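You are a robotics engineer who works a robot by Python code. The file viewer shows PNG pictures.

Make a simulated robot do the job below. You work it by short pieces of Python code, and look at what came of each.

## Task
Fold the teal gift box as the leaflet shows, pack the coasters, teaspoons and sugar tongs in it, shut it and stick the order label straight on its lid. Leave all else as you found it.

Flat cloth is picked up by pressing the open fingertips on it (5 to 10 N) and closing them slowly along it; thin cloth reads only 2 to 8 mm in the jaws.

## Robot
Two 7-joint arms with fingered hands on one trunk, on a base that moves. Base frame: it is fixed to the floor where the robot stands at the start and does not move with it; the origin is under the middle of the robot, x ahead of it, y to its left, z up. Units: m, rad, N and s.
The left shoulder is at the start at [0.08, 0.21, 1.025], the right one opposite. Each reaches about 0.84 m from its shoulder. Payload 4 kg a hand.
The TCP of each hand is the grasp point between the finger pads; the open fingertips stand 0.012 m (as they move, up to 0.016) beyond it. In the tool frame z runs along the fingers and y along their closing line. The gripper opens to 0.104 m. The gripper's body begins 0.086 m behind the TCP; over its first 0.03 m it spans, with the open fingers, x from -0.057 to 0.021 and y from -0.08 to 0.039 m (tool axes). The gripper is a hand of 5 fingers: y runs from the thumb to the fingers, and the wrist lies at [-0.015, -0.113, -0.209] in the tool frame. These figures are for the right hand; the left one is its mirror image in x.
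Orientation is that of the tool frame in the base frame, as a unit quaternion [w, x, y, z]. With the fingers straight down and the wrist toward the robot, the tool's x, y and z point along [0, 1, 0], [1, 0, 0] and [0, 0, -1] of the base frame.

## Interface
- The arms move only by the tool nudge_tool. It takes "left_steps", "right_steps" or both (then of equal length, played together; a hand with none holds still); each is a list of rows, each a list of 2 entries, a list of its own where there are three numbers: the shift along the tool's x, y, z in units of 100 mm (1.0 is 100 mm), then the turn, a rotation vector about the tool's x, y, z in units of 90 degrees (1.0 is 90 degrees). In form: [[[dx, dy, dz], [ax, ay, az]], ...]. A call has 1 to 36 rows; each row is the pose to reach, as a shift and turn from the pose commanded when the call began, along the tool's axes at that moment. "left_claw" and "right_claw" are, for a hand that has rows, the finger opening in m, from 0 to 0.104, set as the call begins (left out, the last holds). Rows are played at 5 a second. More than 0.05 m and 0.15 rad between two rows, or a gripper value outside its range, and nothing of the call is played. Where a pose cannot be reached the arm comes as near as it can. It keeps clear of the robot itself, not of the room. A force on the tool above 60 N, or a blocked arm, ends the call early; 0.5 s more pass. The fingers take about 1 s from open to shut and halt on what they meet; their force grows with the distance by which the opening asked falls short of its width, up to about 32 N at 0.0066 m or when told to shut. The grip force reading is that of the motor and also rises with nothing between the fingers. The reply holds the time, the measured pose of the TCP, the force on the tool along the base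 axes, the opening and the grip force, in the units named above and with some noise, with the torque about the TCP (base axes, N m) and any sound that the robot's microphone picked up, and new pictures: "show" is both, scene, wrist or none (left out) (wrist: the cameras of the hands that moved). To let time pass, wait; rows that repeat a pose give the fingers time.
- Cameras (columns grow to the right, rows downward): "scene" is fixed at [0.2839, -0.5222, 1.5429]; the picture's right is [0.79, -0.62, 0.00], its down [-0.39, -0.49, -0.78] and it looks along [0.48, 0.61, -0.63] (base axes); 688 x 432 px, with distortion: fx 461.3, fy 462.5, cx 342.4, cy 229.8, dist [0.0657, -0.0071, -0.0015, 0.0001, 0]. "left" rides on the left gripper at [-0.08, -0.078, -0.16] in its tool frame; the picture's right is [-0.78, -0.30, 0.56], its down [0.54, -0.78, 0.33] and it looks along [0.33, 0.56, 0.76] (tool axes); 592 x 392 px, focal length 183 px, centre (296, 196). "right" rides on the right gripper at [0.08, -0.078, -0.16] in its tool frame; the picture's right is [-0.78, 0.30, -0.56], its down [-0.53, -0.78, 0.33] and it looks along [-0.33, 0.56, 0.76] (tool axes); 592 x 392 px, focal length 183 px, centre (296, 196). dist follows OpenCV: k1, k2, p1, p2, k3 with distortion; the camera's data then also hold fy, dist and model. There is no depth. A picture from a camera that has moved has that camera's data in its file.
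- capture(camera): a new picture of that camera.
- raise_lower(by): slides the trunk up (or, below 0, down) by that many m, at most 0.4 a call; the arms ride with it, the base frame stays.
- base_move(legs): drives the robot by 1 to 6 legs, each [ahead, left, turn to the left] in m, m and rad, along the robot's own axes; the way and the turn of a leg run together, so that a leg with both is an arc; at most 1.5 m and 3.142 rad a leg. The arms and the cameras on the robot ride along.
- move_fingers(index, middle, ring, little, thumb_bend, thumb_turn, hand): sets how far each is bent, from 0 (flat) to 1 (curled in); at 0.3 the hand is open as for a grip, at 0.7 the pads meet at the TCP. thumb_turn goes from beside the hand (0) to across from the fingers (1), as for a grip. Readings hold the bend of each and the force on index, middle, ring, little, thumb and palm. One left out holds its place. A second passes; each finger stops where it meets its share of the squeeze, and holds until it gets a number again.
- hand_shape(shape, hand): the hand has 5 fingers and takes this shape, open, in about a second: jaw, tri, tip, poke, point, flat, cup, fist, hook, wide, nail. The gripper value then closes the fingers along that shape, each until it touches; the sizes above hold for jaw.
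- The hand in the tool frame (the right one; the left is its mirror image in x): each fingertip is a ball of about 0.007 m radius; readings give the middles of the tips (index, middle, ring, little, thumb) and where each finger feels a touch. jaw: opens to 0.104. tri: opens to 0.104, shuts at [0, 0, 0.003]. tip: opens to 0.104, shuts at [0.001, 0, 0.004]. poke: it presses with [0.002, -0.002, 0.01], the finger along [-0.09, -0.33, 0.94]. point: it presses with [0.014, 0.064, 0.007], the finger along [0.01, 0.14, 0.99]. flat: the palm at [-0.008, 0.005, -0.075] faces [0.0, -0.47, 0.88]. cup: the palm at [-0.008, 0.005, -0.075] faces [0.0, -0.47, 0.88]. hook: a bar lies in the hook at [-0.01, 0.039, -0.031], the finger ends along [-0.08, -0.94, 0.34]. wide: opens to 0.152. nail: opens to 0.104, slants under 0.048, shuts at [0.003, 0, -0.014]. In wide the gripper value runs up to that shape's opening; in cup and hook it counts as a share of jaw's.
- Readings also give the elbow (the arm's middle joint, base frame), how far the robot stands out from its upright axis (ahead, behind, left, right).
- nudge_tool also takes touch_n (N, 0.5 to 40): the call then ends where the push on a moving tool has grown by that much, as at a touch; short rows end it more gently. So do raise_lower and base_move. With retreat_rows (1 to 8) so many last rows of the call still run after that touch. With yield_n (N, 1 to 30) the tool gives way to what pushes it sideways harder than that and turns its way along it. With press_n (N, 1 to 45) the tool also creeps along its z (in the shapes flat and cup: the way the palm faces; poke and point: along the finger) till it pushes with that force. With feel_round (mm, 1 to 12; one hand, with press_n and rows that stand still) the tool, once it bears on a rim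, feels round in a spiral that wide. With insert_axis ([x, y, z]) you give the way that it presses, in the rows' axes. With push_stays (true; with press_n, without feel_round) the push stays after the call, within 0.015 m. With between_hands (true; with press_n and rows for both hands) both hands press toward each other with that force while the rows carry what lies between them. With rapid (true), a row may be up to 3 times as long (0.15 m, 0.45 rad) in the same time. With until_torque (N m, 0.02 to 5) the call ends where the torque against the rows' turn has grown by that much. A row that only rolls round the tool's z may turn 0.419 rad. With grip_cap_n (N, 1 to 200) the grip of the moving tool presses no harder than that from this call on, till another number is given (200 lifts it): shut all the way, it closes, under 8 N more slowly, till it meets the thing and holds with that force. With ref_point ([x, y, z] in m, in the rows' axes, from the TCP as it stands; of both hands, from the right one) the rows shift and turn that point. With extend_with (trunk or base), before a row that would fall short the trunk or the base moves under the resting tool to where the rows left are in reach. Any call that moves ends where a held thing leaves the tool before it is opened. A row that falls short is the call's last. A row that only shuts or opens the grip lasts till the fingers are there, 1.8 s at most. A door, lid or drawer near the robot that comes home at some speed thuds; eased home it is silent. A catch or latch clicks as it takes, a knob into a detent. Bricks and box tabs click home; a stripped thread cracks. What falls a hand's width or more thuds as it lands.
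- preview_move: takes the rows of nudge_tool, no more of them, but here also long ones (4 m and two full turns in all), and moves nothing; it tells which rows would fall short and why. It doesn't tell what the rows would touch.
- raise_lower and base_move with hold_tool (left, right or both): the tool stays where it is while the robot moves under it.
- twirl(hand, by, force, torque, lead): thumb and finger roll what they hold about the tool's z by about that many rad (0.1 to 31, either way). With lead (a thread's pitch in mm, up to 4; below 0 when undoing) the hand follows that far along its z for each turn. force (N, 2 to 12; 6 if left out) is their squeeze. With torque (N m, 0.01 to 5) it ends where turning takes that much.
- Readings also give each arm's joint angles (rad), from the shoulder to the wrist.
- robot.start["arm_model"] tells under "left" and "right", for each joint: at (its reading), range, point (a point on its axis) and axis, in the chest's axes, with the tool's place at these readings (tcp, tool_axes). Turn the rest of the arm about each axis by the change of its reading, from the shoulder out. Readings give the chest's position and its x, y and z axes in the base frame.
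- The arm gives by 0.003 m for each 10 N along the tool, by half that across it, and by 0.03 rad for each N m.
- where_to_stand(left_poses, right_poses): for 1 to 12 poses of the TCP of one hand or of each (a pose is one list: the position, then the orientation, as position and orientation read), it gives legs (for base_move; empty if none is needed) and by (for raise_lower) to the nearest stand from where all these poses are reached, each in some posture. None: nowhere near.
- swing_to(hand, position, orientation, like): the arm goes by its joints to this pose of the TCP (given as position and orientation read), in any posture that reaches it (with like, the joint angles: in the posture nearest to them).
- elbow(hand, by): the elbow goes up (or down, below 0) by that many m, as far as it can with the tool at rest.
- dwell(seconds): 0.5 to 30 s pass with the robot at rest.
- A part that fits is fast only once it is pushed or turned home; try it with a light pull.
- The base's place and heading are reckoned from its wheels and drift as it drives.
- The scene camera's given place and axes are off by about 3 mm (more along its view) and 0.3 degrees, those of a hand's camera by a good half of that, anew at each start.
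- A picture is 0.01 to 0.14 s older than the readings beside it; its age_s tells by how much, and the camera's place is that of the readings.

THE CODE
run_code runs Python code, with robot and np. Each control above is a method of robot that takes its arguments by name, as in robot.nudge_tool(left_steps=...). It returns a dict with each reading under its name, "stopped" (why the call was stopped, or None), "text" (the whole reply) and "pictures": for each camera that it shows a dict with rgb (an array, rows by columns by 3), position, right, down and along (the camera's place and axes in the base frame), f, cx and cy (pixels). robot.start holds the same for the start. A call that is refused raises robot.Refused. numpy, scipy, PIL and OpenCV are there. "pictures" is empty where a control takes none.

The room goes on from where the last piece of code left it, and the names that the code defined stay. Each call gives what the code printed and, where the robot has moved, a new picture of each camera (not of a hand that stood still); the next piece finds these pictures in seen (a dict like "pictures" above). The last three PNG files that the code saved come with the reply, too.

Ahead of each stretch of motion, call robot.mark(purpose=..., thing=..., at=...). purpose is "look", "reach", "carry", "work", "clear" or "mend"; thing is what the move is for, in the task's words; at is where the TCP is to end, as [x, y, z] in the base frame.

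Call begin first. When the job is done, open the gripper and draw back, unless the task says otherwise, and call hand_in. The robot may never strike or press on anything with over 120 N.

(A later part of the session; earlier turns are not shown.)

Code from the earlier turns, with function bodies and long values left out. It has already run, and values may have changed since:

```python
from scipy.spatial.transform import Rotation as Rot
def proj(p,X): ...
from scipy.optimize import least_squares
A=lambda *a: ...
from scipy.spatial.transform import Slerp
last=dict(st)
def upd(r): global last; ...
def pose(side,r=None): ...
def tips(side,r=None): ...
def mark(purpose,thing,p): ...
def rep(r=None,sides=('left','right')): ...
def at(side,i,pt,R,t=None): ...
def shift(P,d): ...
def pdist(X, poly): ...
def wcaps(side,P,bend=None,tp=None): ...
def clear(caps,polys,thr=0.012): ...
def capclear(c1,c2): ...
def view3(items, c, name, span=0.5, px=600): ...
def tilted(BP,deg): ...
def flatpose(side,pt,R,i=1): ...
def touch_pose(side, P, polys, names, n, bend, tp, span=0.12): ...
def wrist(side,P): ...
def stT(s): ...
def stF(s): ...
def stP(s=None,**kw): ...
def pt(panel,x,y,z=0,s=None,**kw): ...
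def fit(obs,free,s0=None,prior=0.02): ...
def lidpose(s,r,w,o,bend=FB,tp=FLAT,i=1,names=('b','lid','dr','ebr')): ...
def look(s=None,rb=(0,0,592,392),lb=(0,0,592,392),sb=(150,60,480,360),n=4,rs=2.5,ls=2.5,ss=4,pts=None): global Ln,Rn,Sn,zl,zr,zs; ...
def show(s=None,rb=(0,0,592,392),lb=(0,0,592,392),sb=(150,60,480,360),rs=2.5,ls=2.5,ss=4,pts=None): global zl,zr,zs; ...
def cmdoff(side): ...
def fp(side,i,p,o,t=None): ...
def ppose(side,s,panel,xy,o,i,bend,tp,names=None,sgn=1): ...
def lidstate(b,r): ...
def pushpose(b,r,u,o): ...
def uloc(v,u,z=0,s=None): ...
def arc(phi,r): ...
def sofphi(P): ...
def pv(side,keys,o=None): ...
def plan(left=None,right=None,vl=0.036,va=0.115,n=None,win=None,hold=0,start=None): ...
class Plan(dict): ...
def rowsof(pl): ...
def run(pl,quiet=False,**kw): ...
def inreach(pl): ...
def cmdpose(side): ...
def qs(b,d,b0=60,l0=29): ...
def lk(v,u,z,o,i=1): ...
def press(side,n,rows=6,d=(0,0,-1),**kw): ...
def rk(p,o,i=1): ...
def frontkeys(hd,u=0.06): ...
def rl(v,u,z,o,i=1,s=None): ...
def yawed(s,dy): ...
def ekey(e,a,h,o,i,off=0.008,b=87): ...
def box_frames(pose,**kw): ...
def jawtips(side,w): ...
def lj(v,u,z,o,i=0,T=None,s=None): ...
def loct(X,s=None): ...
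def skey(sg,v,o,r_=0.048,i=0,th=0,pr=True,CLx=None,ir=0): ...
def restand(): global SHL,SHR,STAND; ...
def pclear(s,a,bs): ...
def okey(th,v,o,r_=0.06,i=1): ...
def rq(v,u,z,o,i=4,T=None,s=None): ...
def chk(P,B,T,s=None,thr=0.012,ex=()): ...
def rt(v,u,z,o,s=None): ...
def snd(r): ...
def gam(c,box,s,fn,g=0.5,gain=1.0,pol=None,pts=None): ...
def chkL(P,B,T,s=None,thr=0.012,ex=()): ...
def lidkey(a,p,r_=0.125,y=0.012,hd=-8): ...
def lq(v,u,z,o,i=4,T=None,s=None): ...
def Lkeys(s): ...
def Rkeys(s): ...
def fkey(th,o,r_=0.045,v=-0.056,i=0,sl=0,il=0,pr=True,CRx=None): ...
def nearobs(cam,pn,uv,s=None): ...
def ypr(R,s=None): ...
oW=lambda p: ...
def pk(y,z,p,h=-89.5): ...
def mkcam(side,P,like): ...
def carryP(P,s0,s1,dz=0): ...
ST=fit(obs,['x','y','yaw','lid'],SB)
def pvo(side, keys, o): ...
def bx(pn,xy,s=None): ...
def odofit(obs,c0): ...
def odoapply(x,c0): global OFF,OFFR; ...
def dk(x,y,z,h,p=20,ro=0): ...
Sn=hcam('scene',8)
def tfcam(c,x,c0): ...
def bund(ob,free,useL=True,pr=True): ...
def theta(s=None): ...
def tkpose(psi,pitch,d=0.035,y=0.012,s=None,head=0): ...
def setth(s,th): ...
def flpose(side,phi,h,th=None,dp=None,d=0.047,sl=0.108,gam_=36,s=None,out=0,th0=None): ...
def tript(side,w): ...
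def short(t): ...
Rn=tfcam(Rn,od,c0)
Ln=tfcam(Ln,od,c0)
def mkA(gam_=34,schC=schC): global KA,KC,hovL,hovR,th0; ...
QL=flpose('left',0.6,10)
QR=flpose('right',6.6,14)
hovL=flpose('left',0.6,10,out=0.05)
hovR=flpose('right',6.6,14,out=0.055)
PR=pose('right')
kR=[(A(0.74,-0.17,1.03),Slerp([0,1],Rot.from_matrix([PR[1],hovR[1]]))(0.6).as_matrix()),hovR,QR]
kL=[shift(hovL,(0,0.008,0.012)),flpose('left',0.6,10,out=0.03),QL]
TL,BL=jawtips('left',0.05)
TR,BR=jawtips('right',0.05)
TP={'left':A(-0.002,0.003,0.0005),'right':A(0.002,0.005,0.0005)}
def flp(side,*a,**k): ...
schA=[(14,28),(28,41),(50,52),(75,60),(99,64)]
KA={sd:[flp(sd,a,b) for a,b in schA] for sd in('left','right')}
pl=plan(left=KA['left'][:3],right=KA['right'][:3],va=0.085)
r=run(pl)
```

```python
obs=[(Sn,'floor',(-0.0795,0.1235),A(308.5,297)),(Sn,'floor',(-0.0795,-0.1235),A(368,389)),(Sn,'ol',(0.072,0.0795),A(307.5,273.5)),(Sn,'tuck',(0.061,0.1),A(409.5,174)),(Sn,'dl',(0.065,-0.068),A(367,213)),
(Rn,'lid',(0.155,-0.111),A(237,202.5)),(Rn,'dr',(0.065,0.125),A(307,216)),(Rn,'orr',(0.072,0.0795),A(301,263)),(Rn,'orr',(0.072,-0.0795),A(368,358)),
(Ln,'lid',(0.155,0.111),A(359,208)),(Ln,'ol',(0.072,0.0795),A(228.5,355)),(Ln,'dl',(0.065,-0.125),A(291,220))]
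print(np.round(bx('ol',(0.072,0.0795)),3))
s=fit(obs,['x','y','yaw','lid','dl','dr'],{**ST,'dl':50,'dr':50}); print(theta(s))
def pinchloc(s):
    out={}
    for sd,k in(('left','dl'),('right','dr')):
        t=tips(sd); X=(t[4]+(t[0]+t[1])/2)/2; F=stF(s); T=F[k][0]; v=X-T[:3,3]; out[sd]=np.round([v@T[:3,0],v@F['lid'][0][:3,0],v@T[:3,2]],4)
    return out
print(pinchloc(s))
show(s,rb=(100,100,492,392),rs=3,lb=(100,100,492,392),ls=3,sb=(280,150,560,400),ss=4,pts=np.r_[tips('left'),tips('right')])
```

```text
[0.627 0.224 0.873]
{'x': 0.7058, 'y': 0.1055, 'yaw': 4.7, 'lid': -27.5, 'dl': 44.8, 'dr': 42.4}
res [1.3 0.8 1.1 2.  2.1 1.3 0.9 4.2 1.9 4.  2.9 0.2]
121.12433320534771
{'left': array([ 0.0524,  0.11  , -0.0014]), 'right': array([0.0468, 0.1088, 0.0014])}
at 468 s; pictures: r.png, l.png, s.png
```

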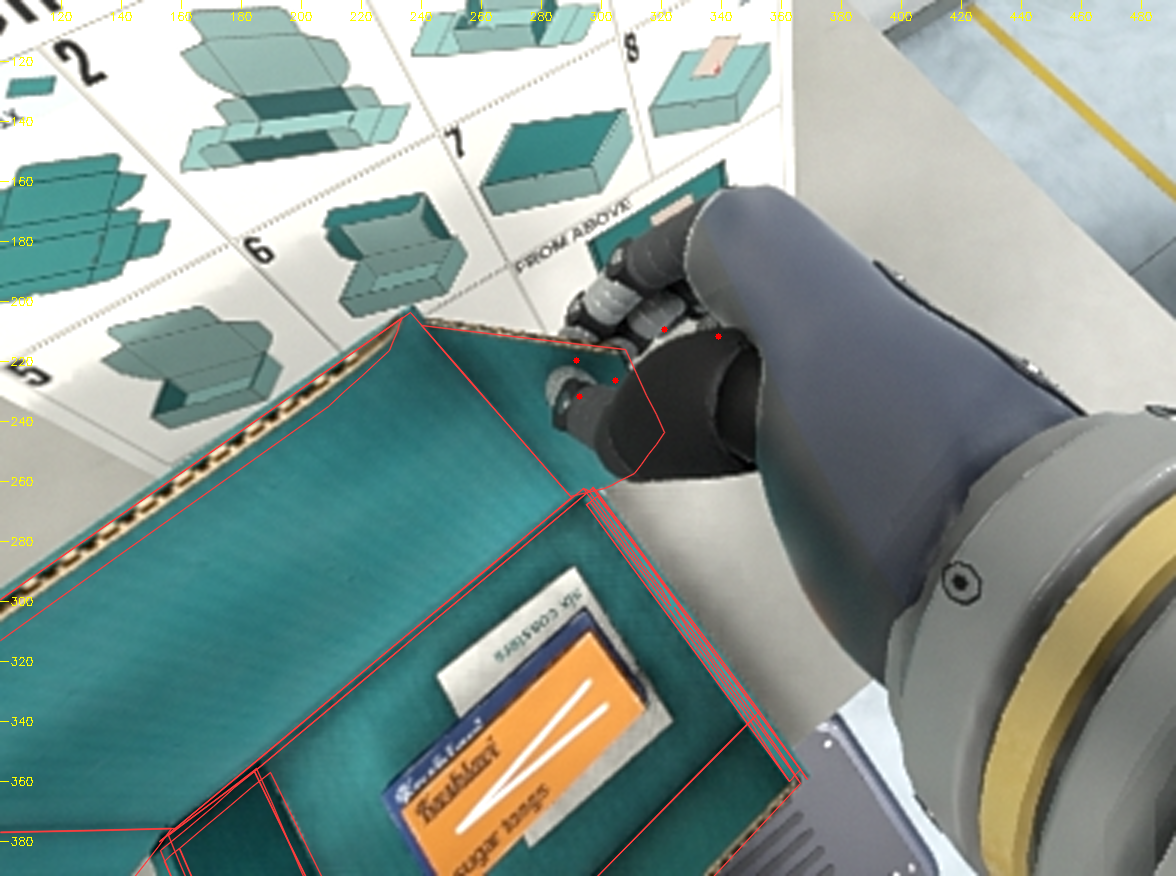

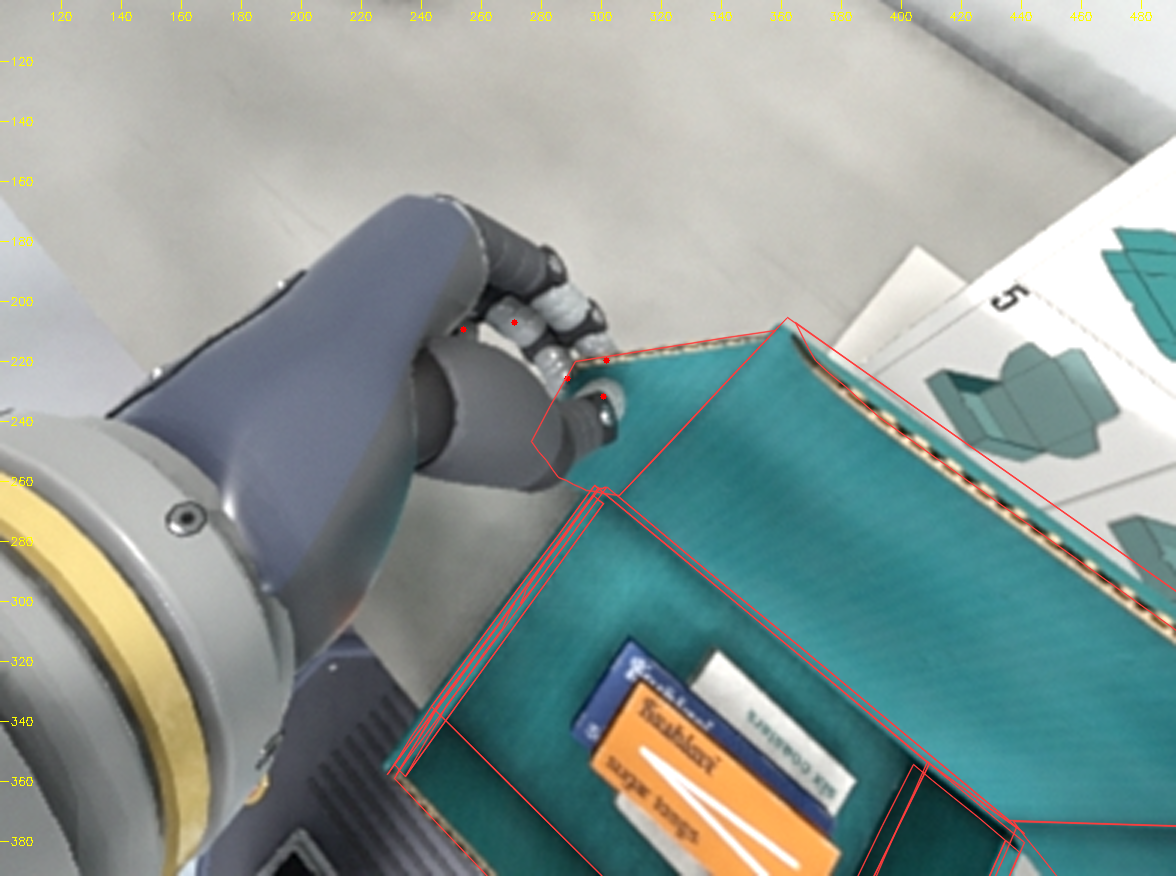

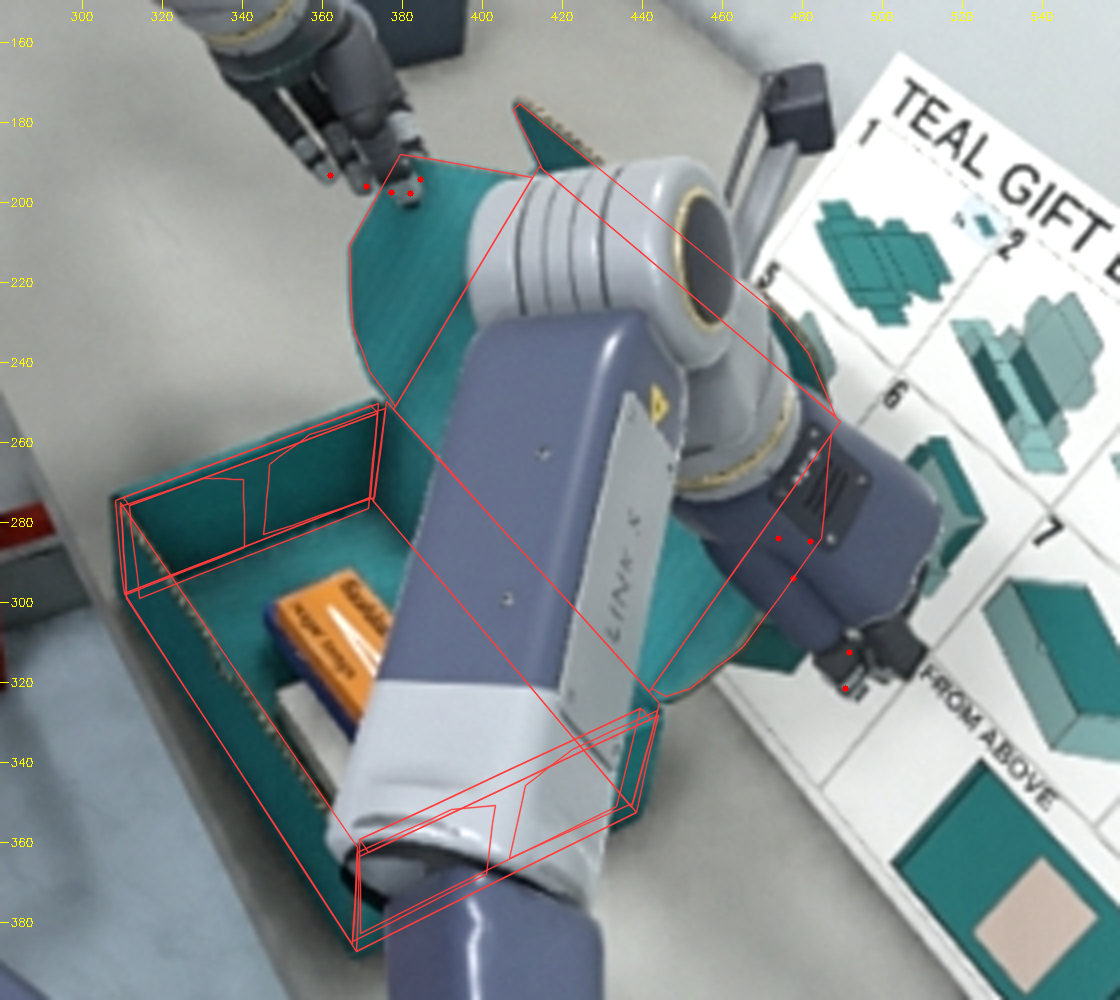

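```python
ST.update(s)
SA={**setth(ST,119),'x':ST['x']+0.008,'y':0.107}
kw=dict(s=SA,d=0.0495,sl=0.1095)
KA={sd:[shift(flp(sd,a,b,**kw),(dx,0,0.002)) for a,b,dx in [(76,59,-0.003),(103,64,0)]] for sd in('left','right')}
for sd in KA: print(np.round(pose(sd)[0],3),[np.round(k[0],3) for k in KA[sd]])
pl=plan(left=KA['left'],right=KA['right'],n=9); assert inreach(pl)
r=run(pl); print(r['left_moment'],r['right_moment'])
look({**SA,'dl':99,'dr':99},n=2,rb=(100,100,492,392),rs=3,lb=(100,100,492,392),ls=3,sb=(280,150,560,400),ss=4,pts=np.r_[tips('left'),tips('right')])
```

```text
[0.801 0.259 0.99 ] [array([0.791, 0.235, 0.996]), array([0.796, 0.212, 0.996])]
[ 0.825 -0.024  0.987] [array([ 0.81 , -0.005,  0.997]), array([0.811, 0.019, 0.997])]
t 470.7 stopped: None []
left p [0.7971 0.2166 0.9976] F [-2.1  9.5  0.7] ff [22.5, 4.7, 0.1, 0.0, 17.5, 0.0] bend [0.7, 0.72, 0.4, 0.4, 0.72, 1.0] w 0.0022 q [ 0.39  1.32 -1.32  1.6   0.67 -1.87  2.45]
right p [0.8138 0.0142 0.9986] F [  1.2 -11.1  -1.6] ff [16.4, 8.1, 0.1, 0.1, 13.8, 0.0] bend [0.66, 0.7, 0.4, 0.4, 0.76, 1.0] w 0.0018 q [ 0.41  1.3  -1.28  1.57  0.67 -1.74  2.23]
["left joints allow a turn about the tool's z of: [2.269, -0.873]", "right joints allow a turn about the tool's z of: [1.222, -1.745]"]
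 err left [1.  4.7 1.2] mm [0.8 0.1 1.1] rows 9
 err right [ 2.7 -4.3  1.8] mm [-0.5  0.3 -1. ] rows 9
[0.24, -0.09, 0.39] [-0.29, 0.08, -0.28]
at 471 s; pictures: scene, right, left, r.png, l.png, s.png
```

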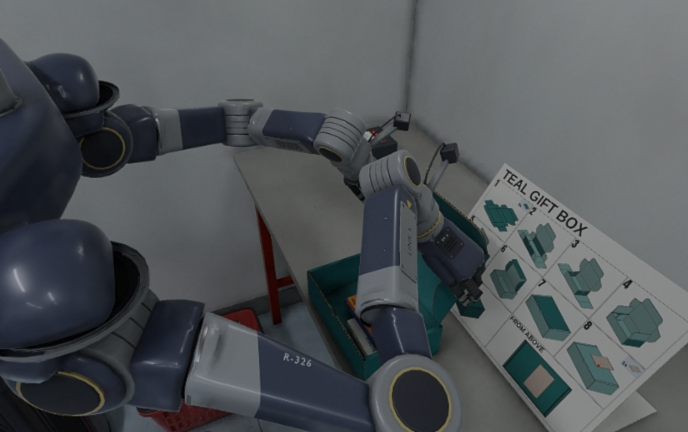

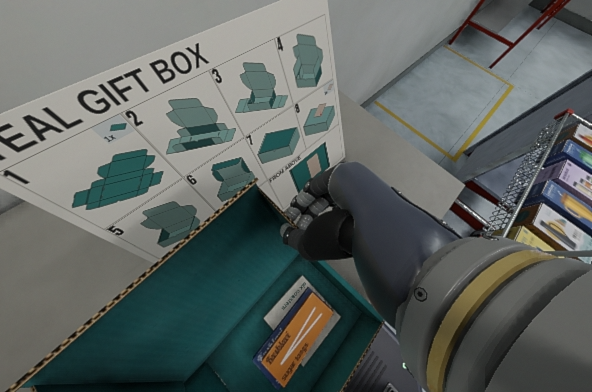

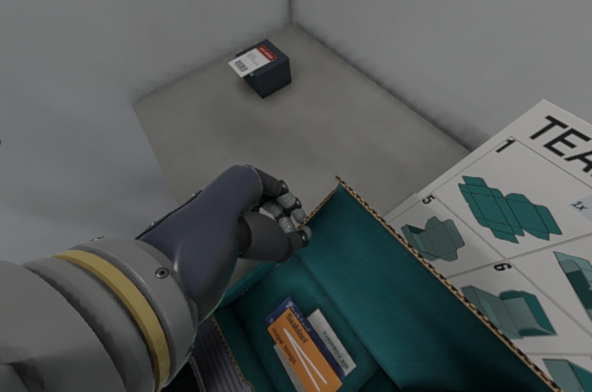

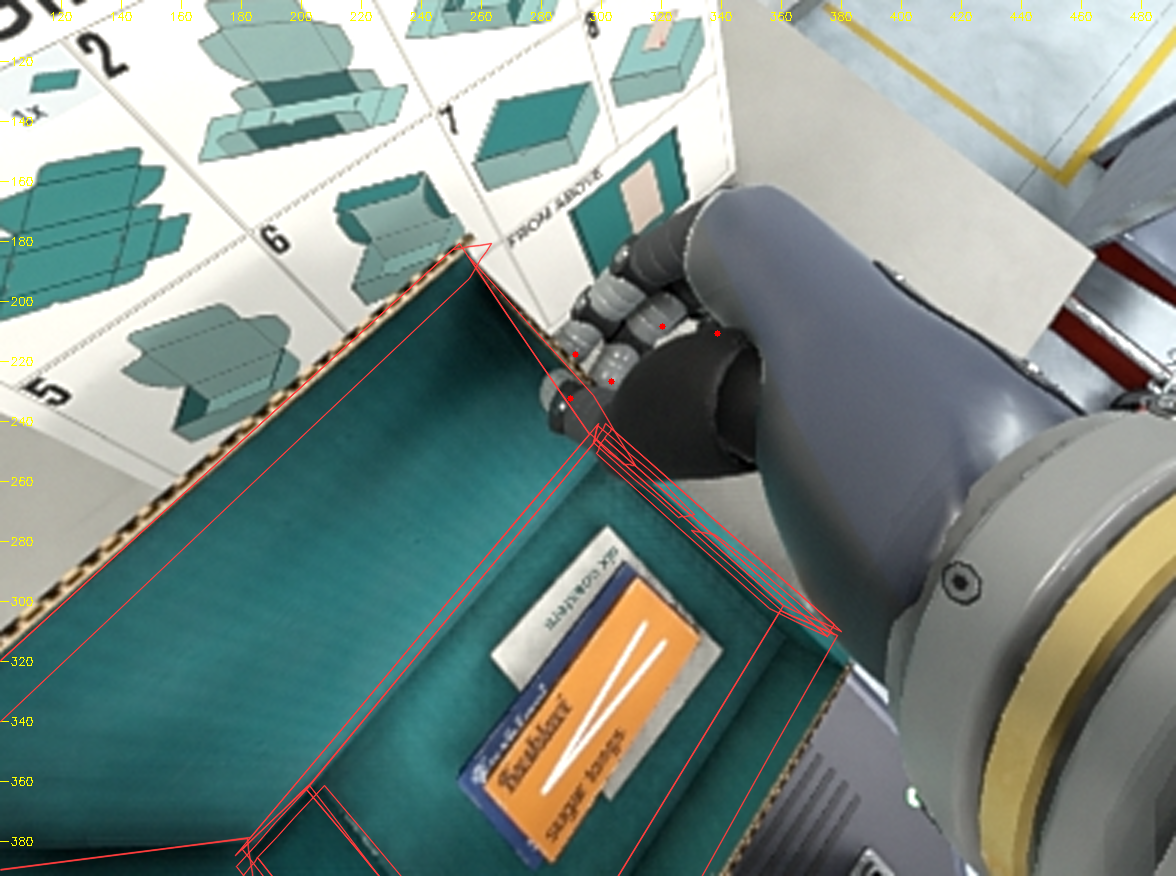

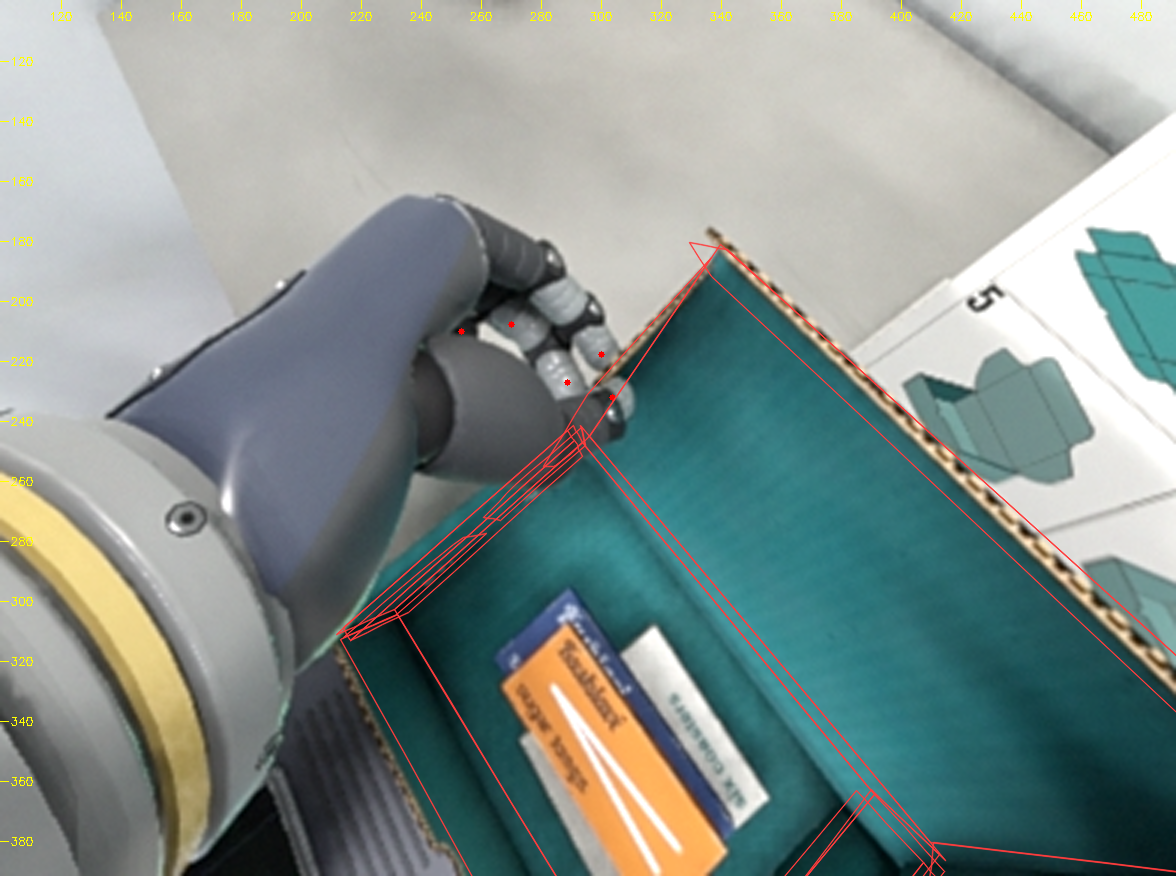

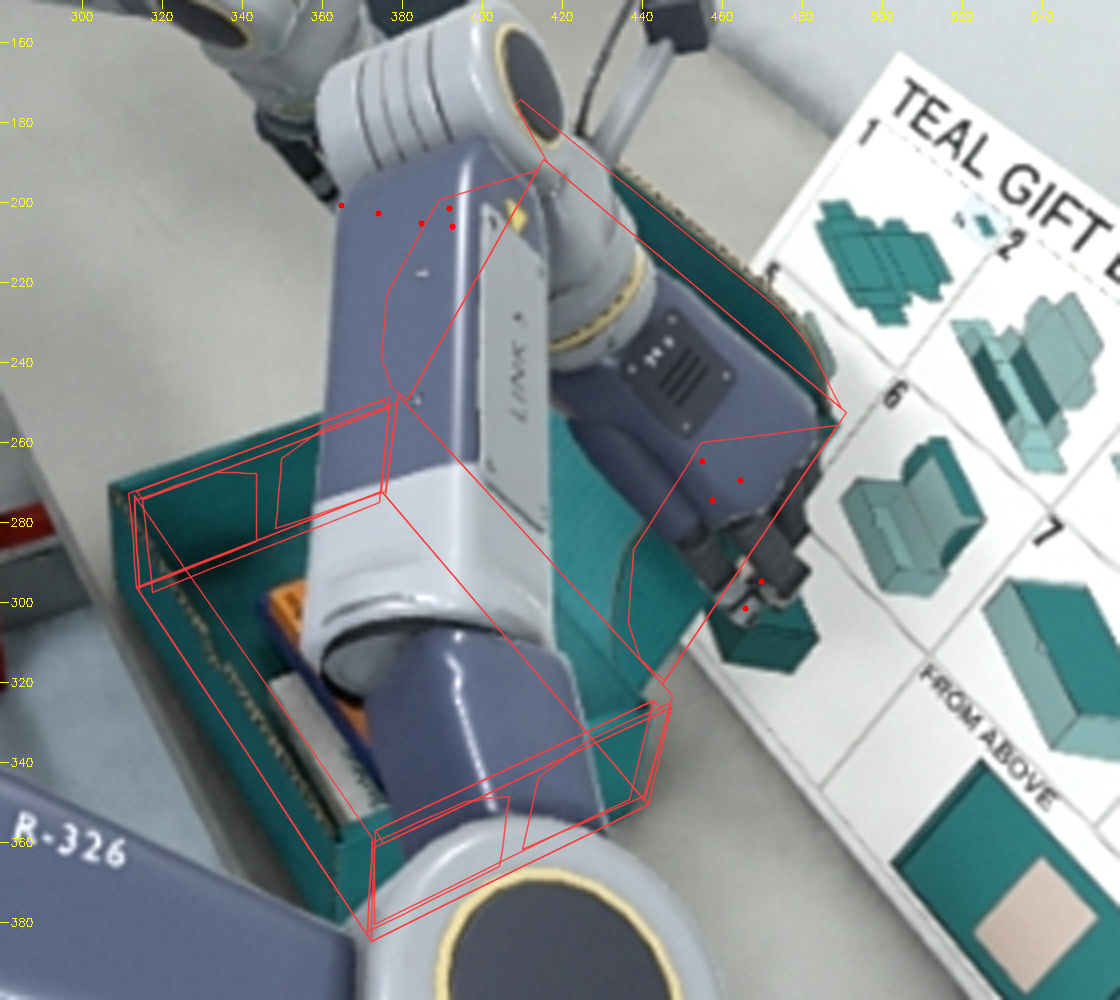

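```python
obs=[(Sn,'floor',(-0.0795,0.1235),A(308,295.5)),(Sn,'ol',(0.072,0.0795),A(307,271)),(Sn,'orr',(0.072,-0.0795),A(363.5,358)),(Sn,'dr',(0.042,0.03),A(432.5,305)),
(Rn,'orr',(0.072,-0.0795),A(383,321)),(Ln,'ol',(0.072,0.0795),A(212,312))]
print([np.round(proj(c,bx(p,xy,SA))[0],1) for c,p,xy,uv in obs])
s=fit(obs[:3]+obs[4:],['x','y','yaw'],{**SA,'dl':96,'dr':96})
def solve_lid(s,d=(0.052,0.047)):
    X=[(lambda t:(t[4]+(t[0]+t[1])/2)/2)(tips(sd)) for sd in('left','right')]
    def res(x):
        q={**setth(s,x[0]),'dl':x[1],'dr':x[2]}; F=stF(q); r=[]
        for Xi,k,di in zip(X,('dl','dr'),d):
            T=F[k][0]; v=Xi-T[:3,3]; r+=[v@T[:3,2]*1000,(v@T[:3,0]-di)*1000,(v@F['lid'][0][:3,0]-0.1095)*300]
        return r
    o=least_squares(res,[theta(s),s['dl'],s['dr']]); print(np.round(o.x,1),np.round(o.fun,1)); return {**setth(s,o.x[0]),'dl':o.x[1],'dr':o.x[2]}
s=solve_lid(s); print(pinchloc(s))
show(s,rb=(100,100,492,392),rs=3,lb=(100,100,492,392),ls=3,sb=(280,150,560,400),ss=4,pts=np.r_[tips('left'),tips('right')])
```

```text
[array([312.8, 296.2]), array([311.7, 272.6]), array([373.2, 361. ]), array([454.9, 319.9]), array([380.3, 310. ]), array([211.2, 311.1])]
{'x': 0.7043, 'y': 0.1129, 'yaw': 3.5}
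res [0.9 0.3 2.5 1.1 7.5]
[122.9 101.7  91.4] [ 0.  -0.1  0.9 -0.   0.4  1.6]
{'left': array([0.0519, 0.1125, 0.    ]), 'right': array([ 0.0474,  0.1147, -0.    ])}
at 471 s; pictures: r.png, l.png, s.png
```

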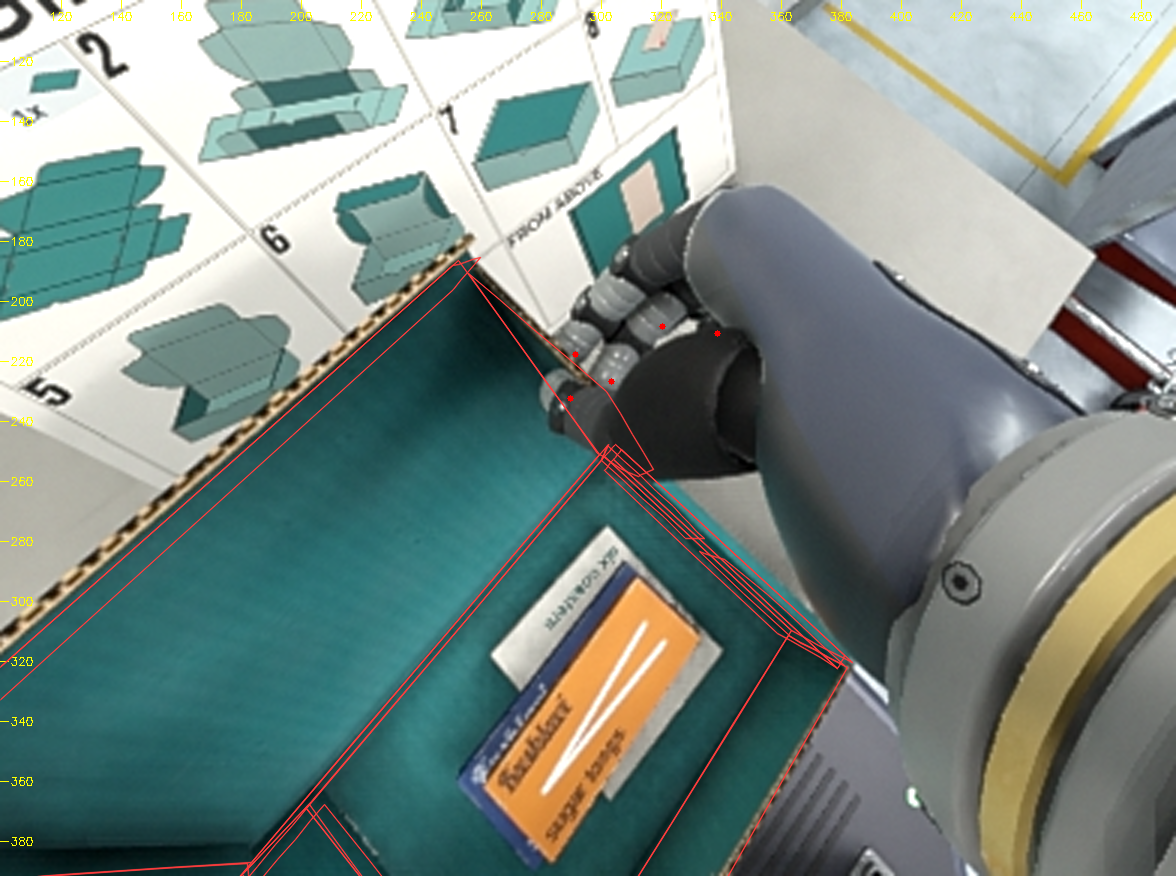

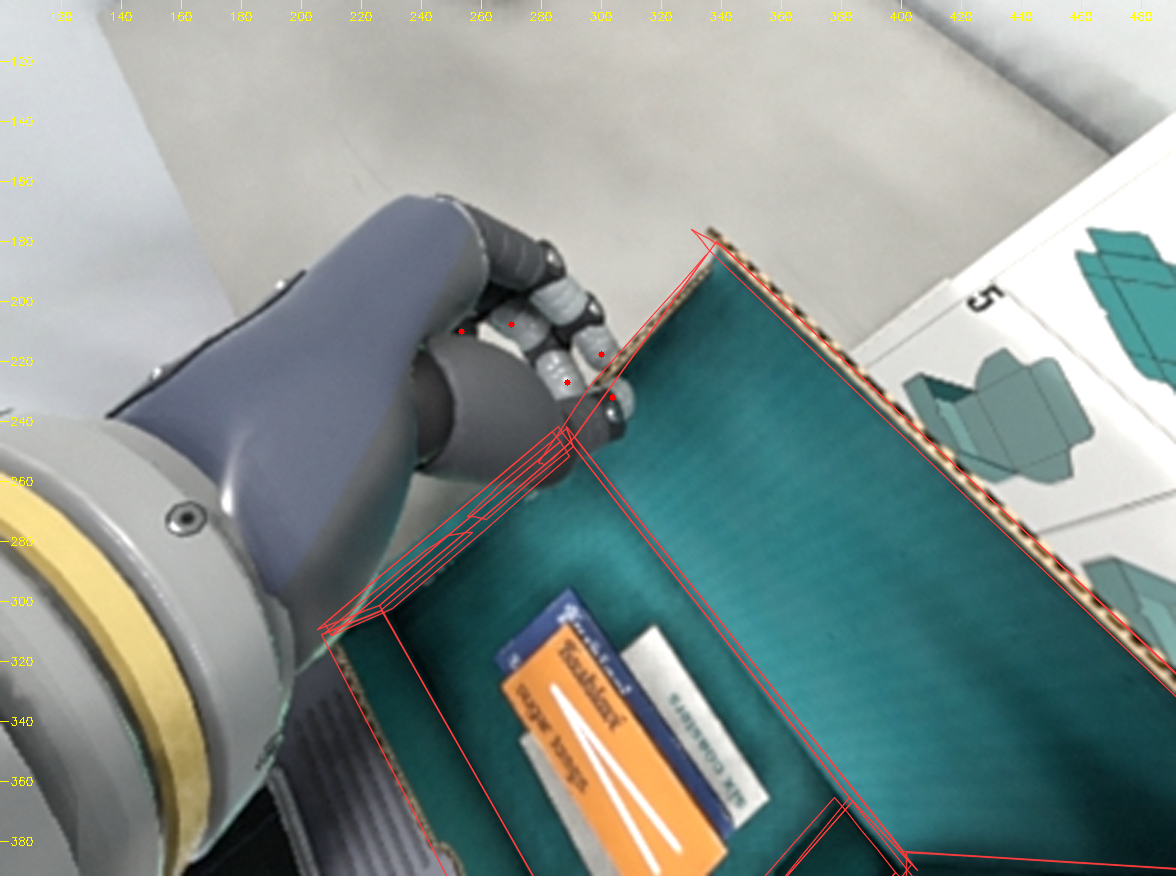

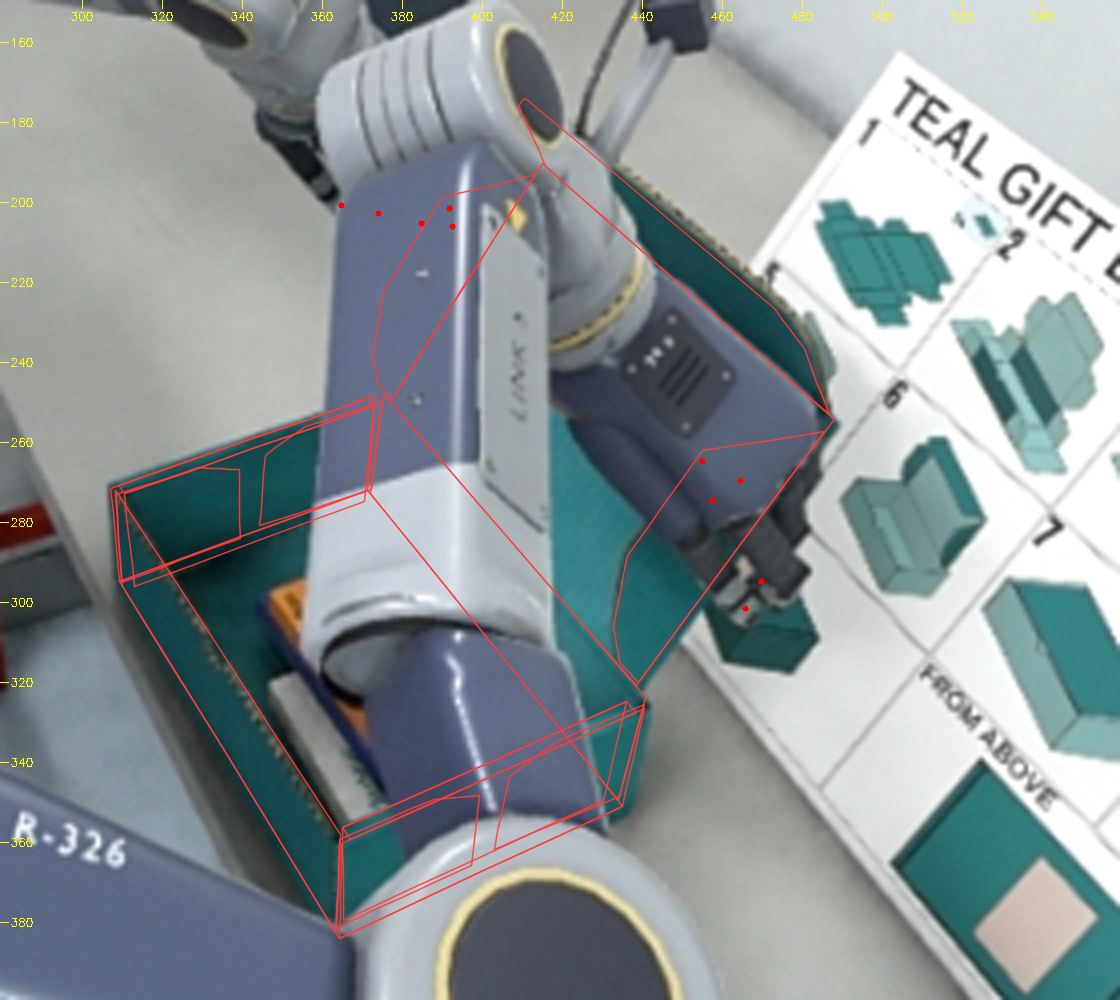

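```python
ST.update({**s,'y':0.110,'yaw':4.0,'dl':96,'dr':96}); 
def hinge(s=None):
    T=stF(s or ST)['lid'][0]; return T[:3,3],T[:3,1]
def swing(sd,P,dth,dp=None,d=(0,0,0),s=None):
    h,ax=hinge(s); dp=dth if dp is None else dp
    X=P[0]+P[1]@TP[sd]; X2=h+Rot.from_rotvec(-ax*np.radians(dth)).apply(X-h)+A(*d); R=Rot.from_rotvec(-ax*np.radians(dp)).as_matrix()@P[1]
    return (X2-R@TP[sd],R)
C0={sd:cmdpose(sd) for sd in('left','right')}; M0={sd:pose(sd) for sd in C0}
for sd in C0: print(np.round(C0[sd][0],4),np.round(KA[sd][-1][0],4),np.round(M0[sd][0],4))
K1={sd:[swing(sd,M0[sd],a,b,(dx,0,dz)) for a,b,dx,dz in [(14,15,0,0),(28,30,0,-0.001),(42,43,0.002,-0.002)]] for sd in C0}
K2={sd:[swing(sd,M0[sd],a,b,(dx,0,dz)) for a,b,dx,dz in [(56,50,0.006,-0.002),(68,53,0.012,-0.002),(80,55,0.018,-0.002)]] for sd in C0}
pl=plan(left=K1['left']+K2['left'],right=K1['right']+K2['right']); print(inreach(pl))
pl=plan(left=K1['left'],right=K1['right'],va=0.085)
mark('work','lid of the gift box',K2['right'][-1][0])
assert inreach(pl); r=run(pl); print(r['left_moment'],r['right_moment'])
S1={**setth(ST,81),'x':ST['x']+0.002}
look(S1,n=2,rb=(100,100,492,392),rs=3,lb=(100,100,492,392),ls=3,sb=(250,150,530,400),ss=4,pts=np.r_[tips('left'),tips('right')])
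```

```text
[0.7966 0.2097 0.996 ] [0.7961 0.2119 0.9964] [0.7971 0.2166 0.9976]
[0.812  0.0205 0.9981] [0.8111 0.0185 0.9968] [0.8138 0.0142 0.9986]
True
t 473.7 stopped: None []
left p [0.7118 0.2093 0.9779] F [-0.4  7.7  1.7] ff [15.4, 7.8, 0.0, 0.0, 15.8, 0.0] bend [0.69, 0.71, 0.4, 0.4, 0.73, 1.0] w 0.0022 q [ 0.57  0.85 -1.91  2.01 -0.52 -1.92  2.87]
right p [0.7268 0.0077 0.9794] F [-0.6 -7.4  0.4] ff [11.3, 9.9, 0.0, 0.0, 13.6, 0.1] bend [0.66, 0.7, 0.4, 0.4, 0.76, 1.0] w 0.0022 q [ 0.85  0.8  -1.95  2.07 -0.57 -1.55  2.71]
["left joints allow a turn about the tool's z of: [2.618, -3.665]", "right joints allow a turn about the tool's z of: [1.92, -2.443]"]
 err left [-1.1 -1.2  2.2] mm [-1.2  0.  -0. ] rows 12
 err right [-1.5 -0.4  1.3] mm [0.9 0.1 0. ] rows 12
[0.02, 0.0, 0.37] [-0.04, 0.05, -0.27]
at 474 s; pictures: scene, right, left, r.png, l.png, s.png
```

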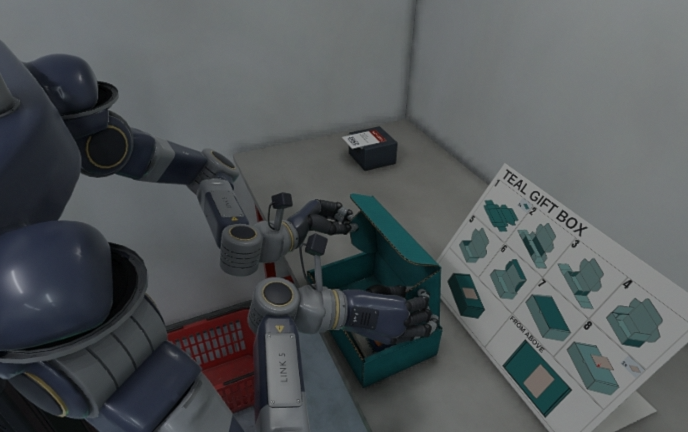

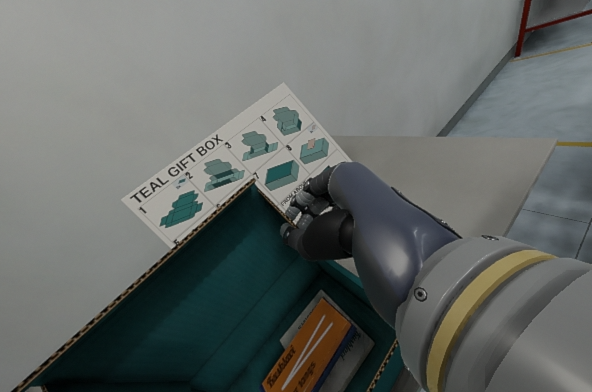

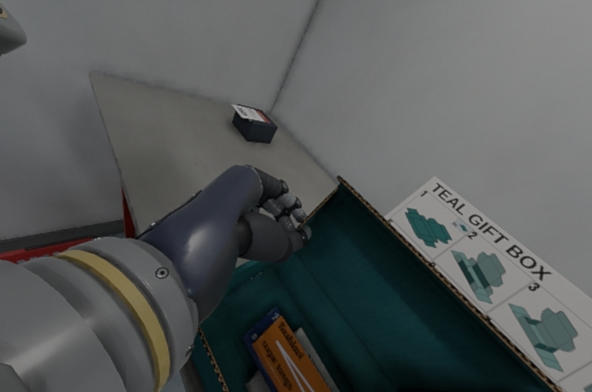

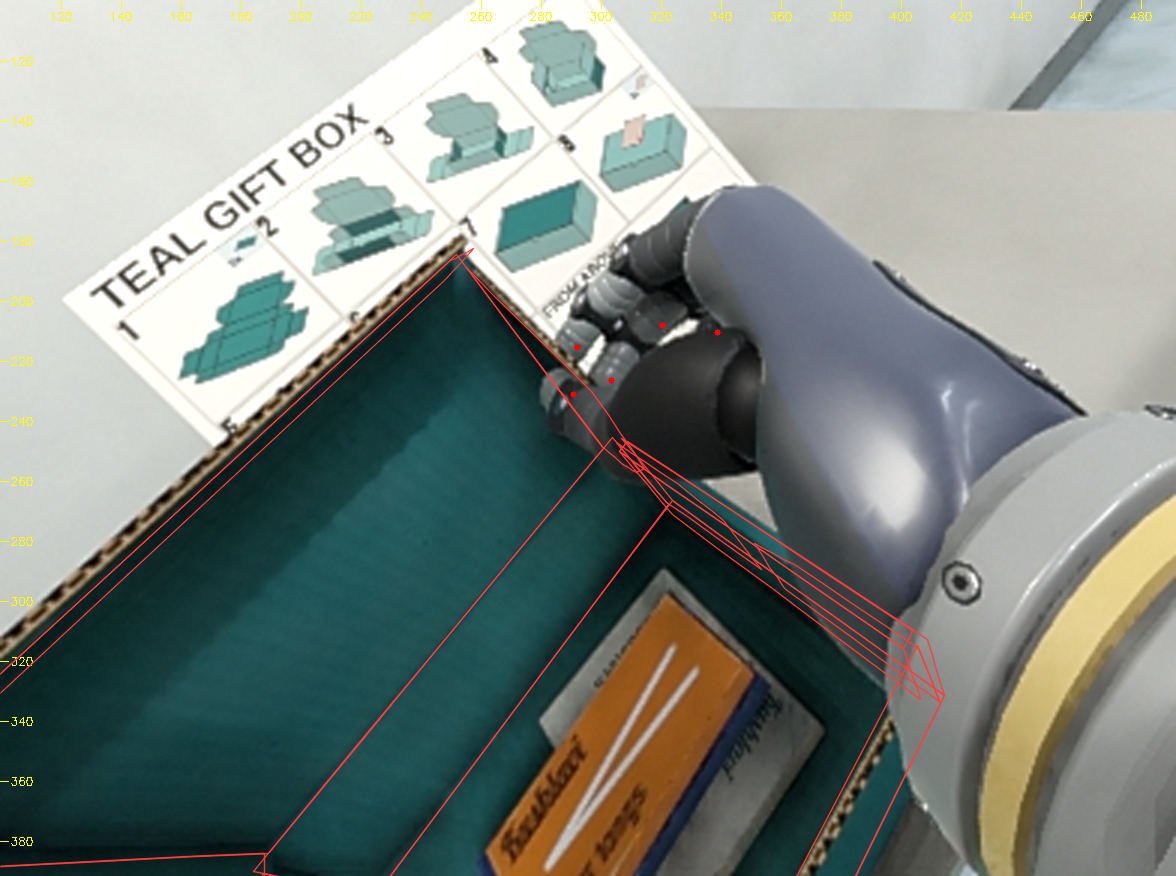

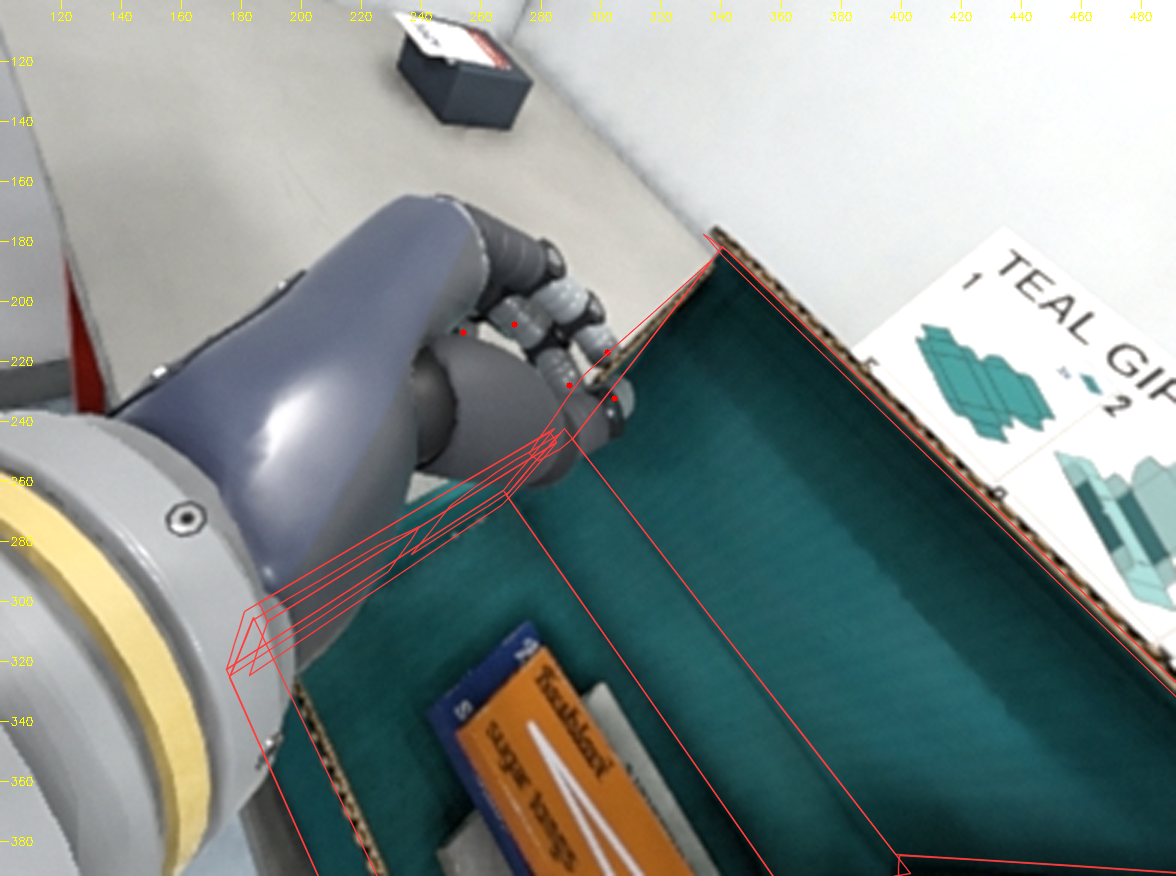

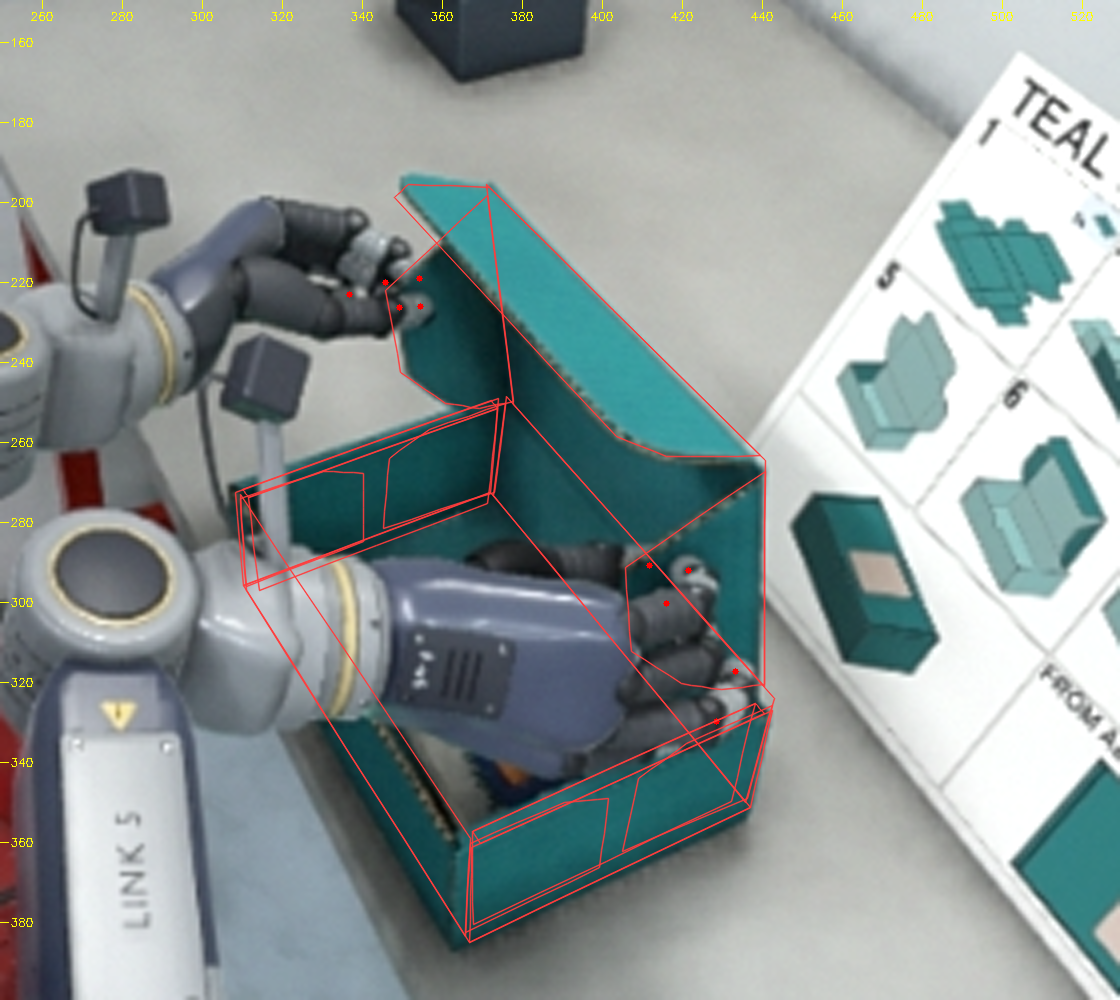

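```python
s=solve_lid({**S1,'x':0.7025,'y':0.1095}); print(pinchloc(s))
for sd in C0: print(sd,np.round(loct(tips(sd),s),3).tolist())
ST.update(s)
M1={sd:pose(sd) for sd in C0}; t1=theta(); print(t1)
K2={sd:[swing(sd,M1[sd],a,b,(dx,0,0)) for a,b,dx in [(t1-66,7,0.004),(t1-54,10,0.011),(t1-43,12,0.018)]] for sd in C0}
for i,(t,dx) in enumerate([(66,0.004),(54,0.011),(43,0.018)]):
    q={**setth(ST,t),'x':ST['x']+dx,'tuck':58}
    print(t,chkL(K2['left'][i],last['left_bend'],last['left_fingertips'],q,thr=0.015,ex=('dl',)),chk(K2['right'][i],last['right_bend'],last['right_fingertips'],q,thr=0.015,ex=('dr',)))
pl=plan(left=K2['left'],right=K2['right'],n=12)
assert inreach(pl); r=run(pl,touch_n=7); print(r['left_moment'],r['right_moment'])
S1={**setth(ST,43),'x':ST['x']+0.018,'tuck':58}
look(S1,n=3,rb=(100,100,492,392),rs=3,lb=(100,100,492,392),ls=3,sb=(250,180,480,400),ss=5,pts=np.r_[tips('left'),tips('right')])
```

```text
[ 82.2 100.2  92.5] [-0.  -1.3  0.6  0.   1.4  0.8]
{'left': array([ 0.0507,  0.1115, -0.    ]), 'right': array([0.0484, 0.1121, 0.    ])}
left [[0.025, 0.109, 0.185], [0.014, 0.109, 0.17], [0.026, 0.148, 0.156], [0.009, 0.156, 0.148], [0.017, 0.095, 0.18]]
right [[0.027, -0.116, 0.186], [0.017, -0.116, 0.171], [0.028, -0.151, 0.159], [0.012, -0.162, 0.149], [0.017, -0.102, 0.18]]
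82.23974489661559
66 {} {}
54 {} {}
43 {} {}
t 477.5 stopped: None []
left p [0.6788 0.2066 0.9121] F [0.2 5.9 0.9] ff [11.5, 6.2, 0.0, 0.0, 12.9, 0.1] bend [0.66, 0.71, 0.4, 0.4, 0.73, 1.0] w 0.0043 q [ 0.98  0.48 -2.28  1.77 -1.15 -1.67  3.02]
right p [0.6916 0.0046 0.9169] F [-1.7 -4.5  3.6] ff [10.7, 6.0, 0.1, 0.0, 11.7, 0.1] bend [0.65, 0.7, 0.4, 0.4, 0.76, 1.0] w 0.0025 q [ 1.29  0.56 -2.42  1.85 -1.19 -1.33  3.01]
["left joints allow a turn about the tool's z of: [3.316, -0.349]", "right joints allow a turn about the tool's z of: [2.269, -5.585]"]
 err left [ 0.2  0.8 -1.2] mm [ 0.3 -0.4 -0.3] rows 12
 err right [-0.5  0.6  1.6] mm [-0.  -0.4  0.5] rows 12
[-0.08, -0.1, 0.23] [-0.02, -0.11, -0.21]
at 478 s; pictures: scene, right, left, r.png, l.png, s.png
```

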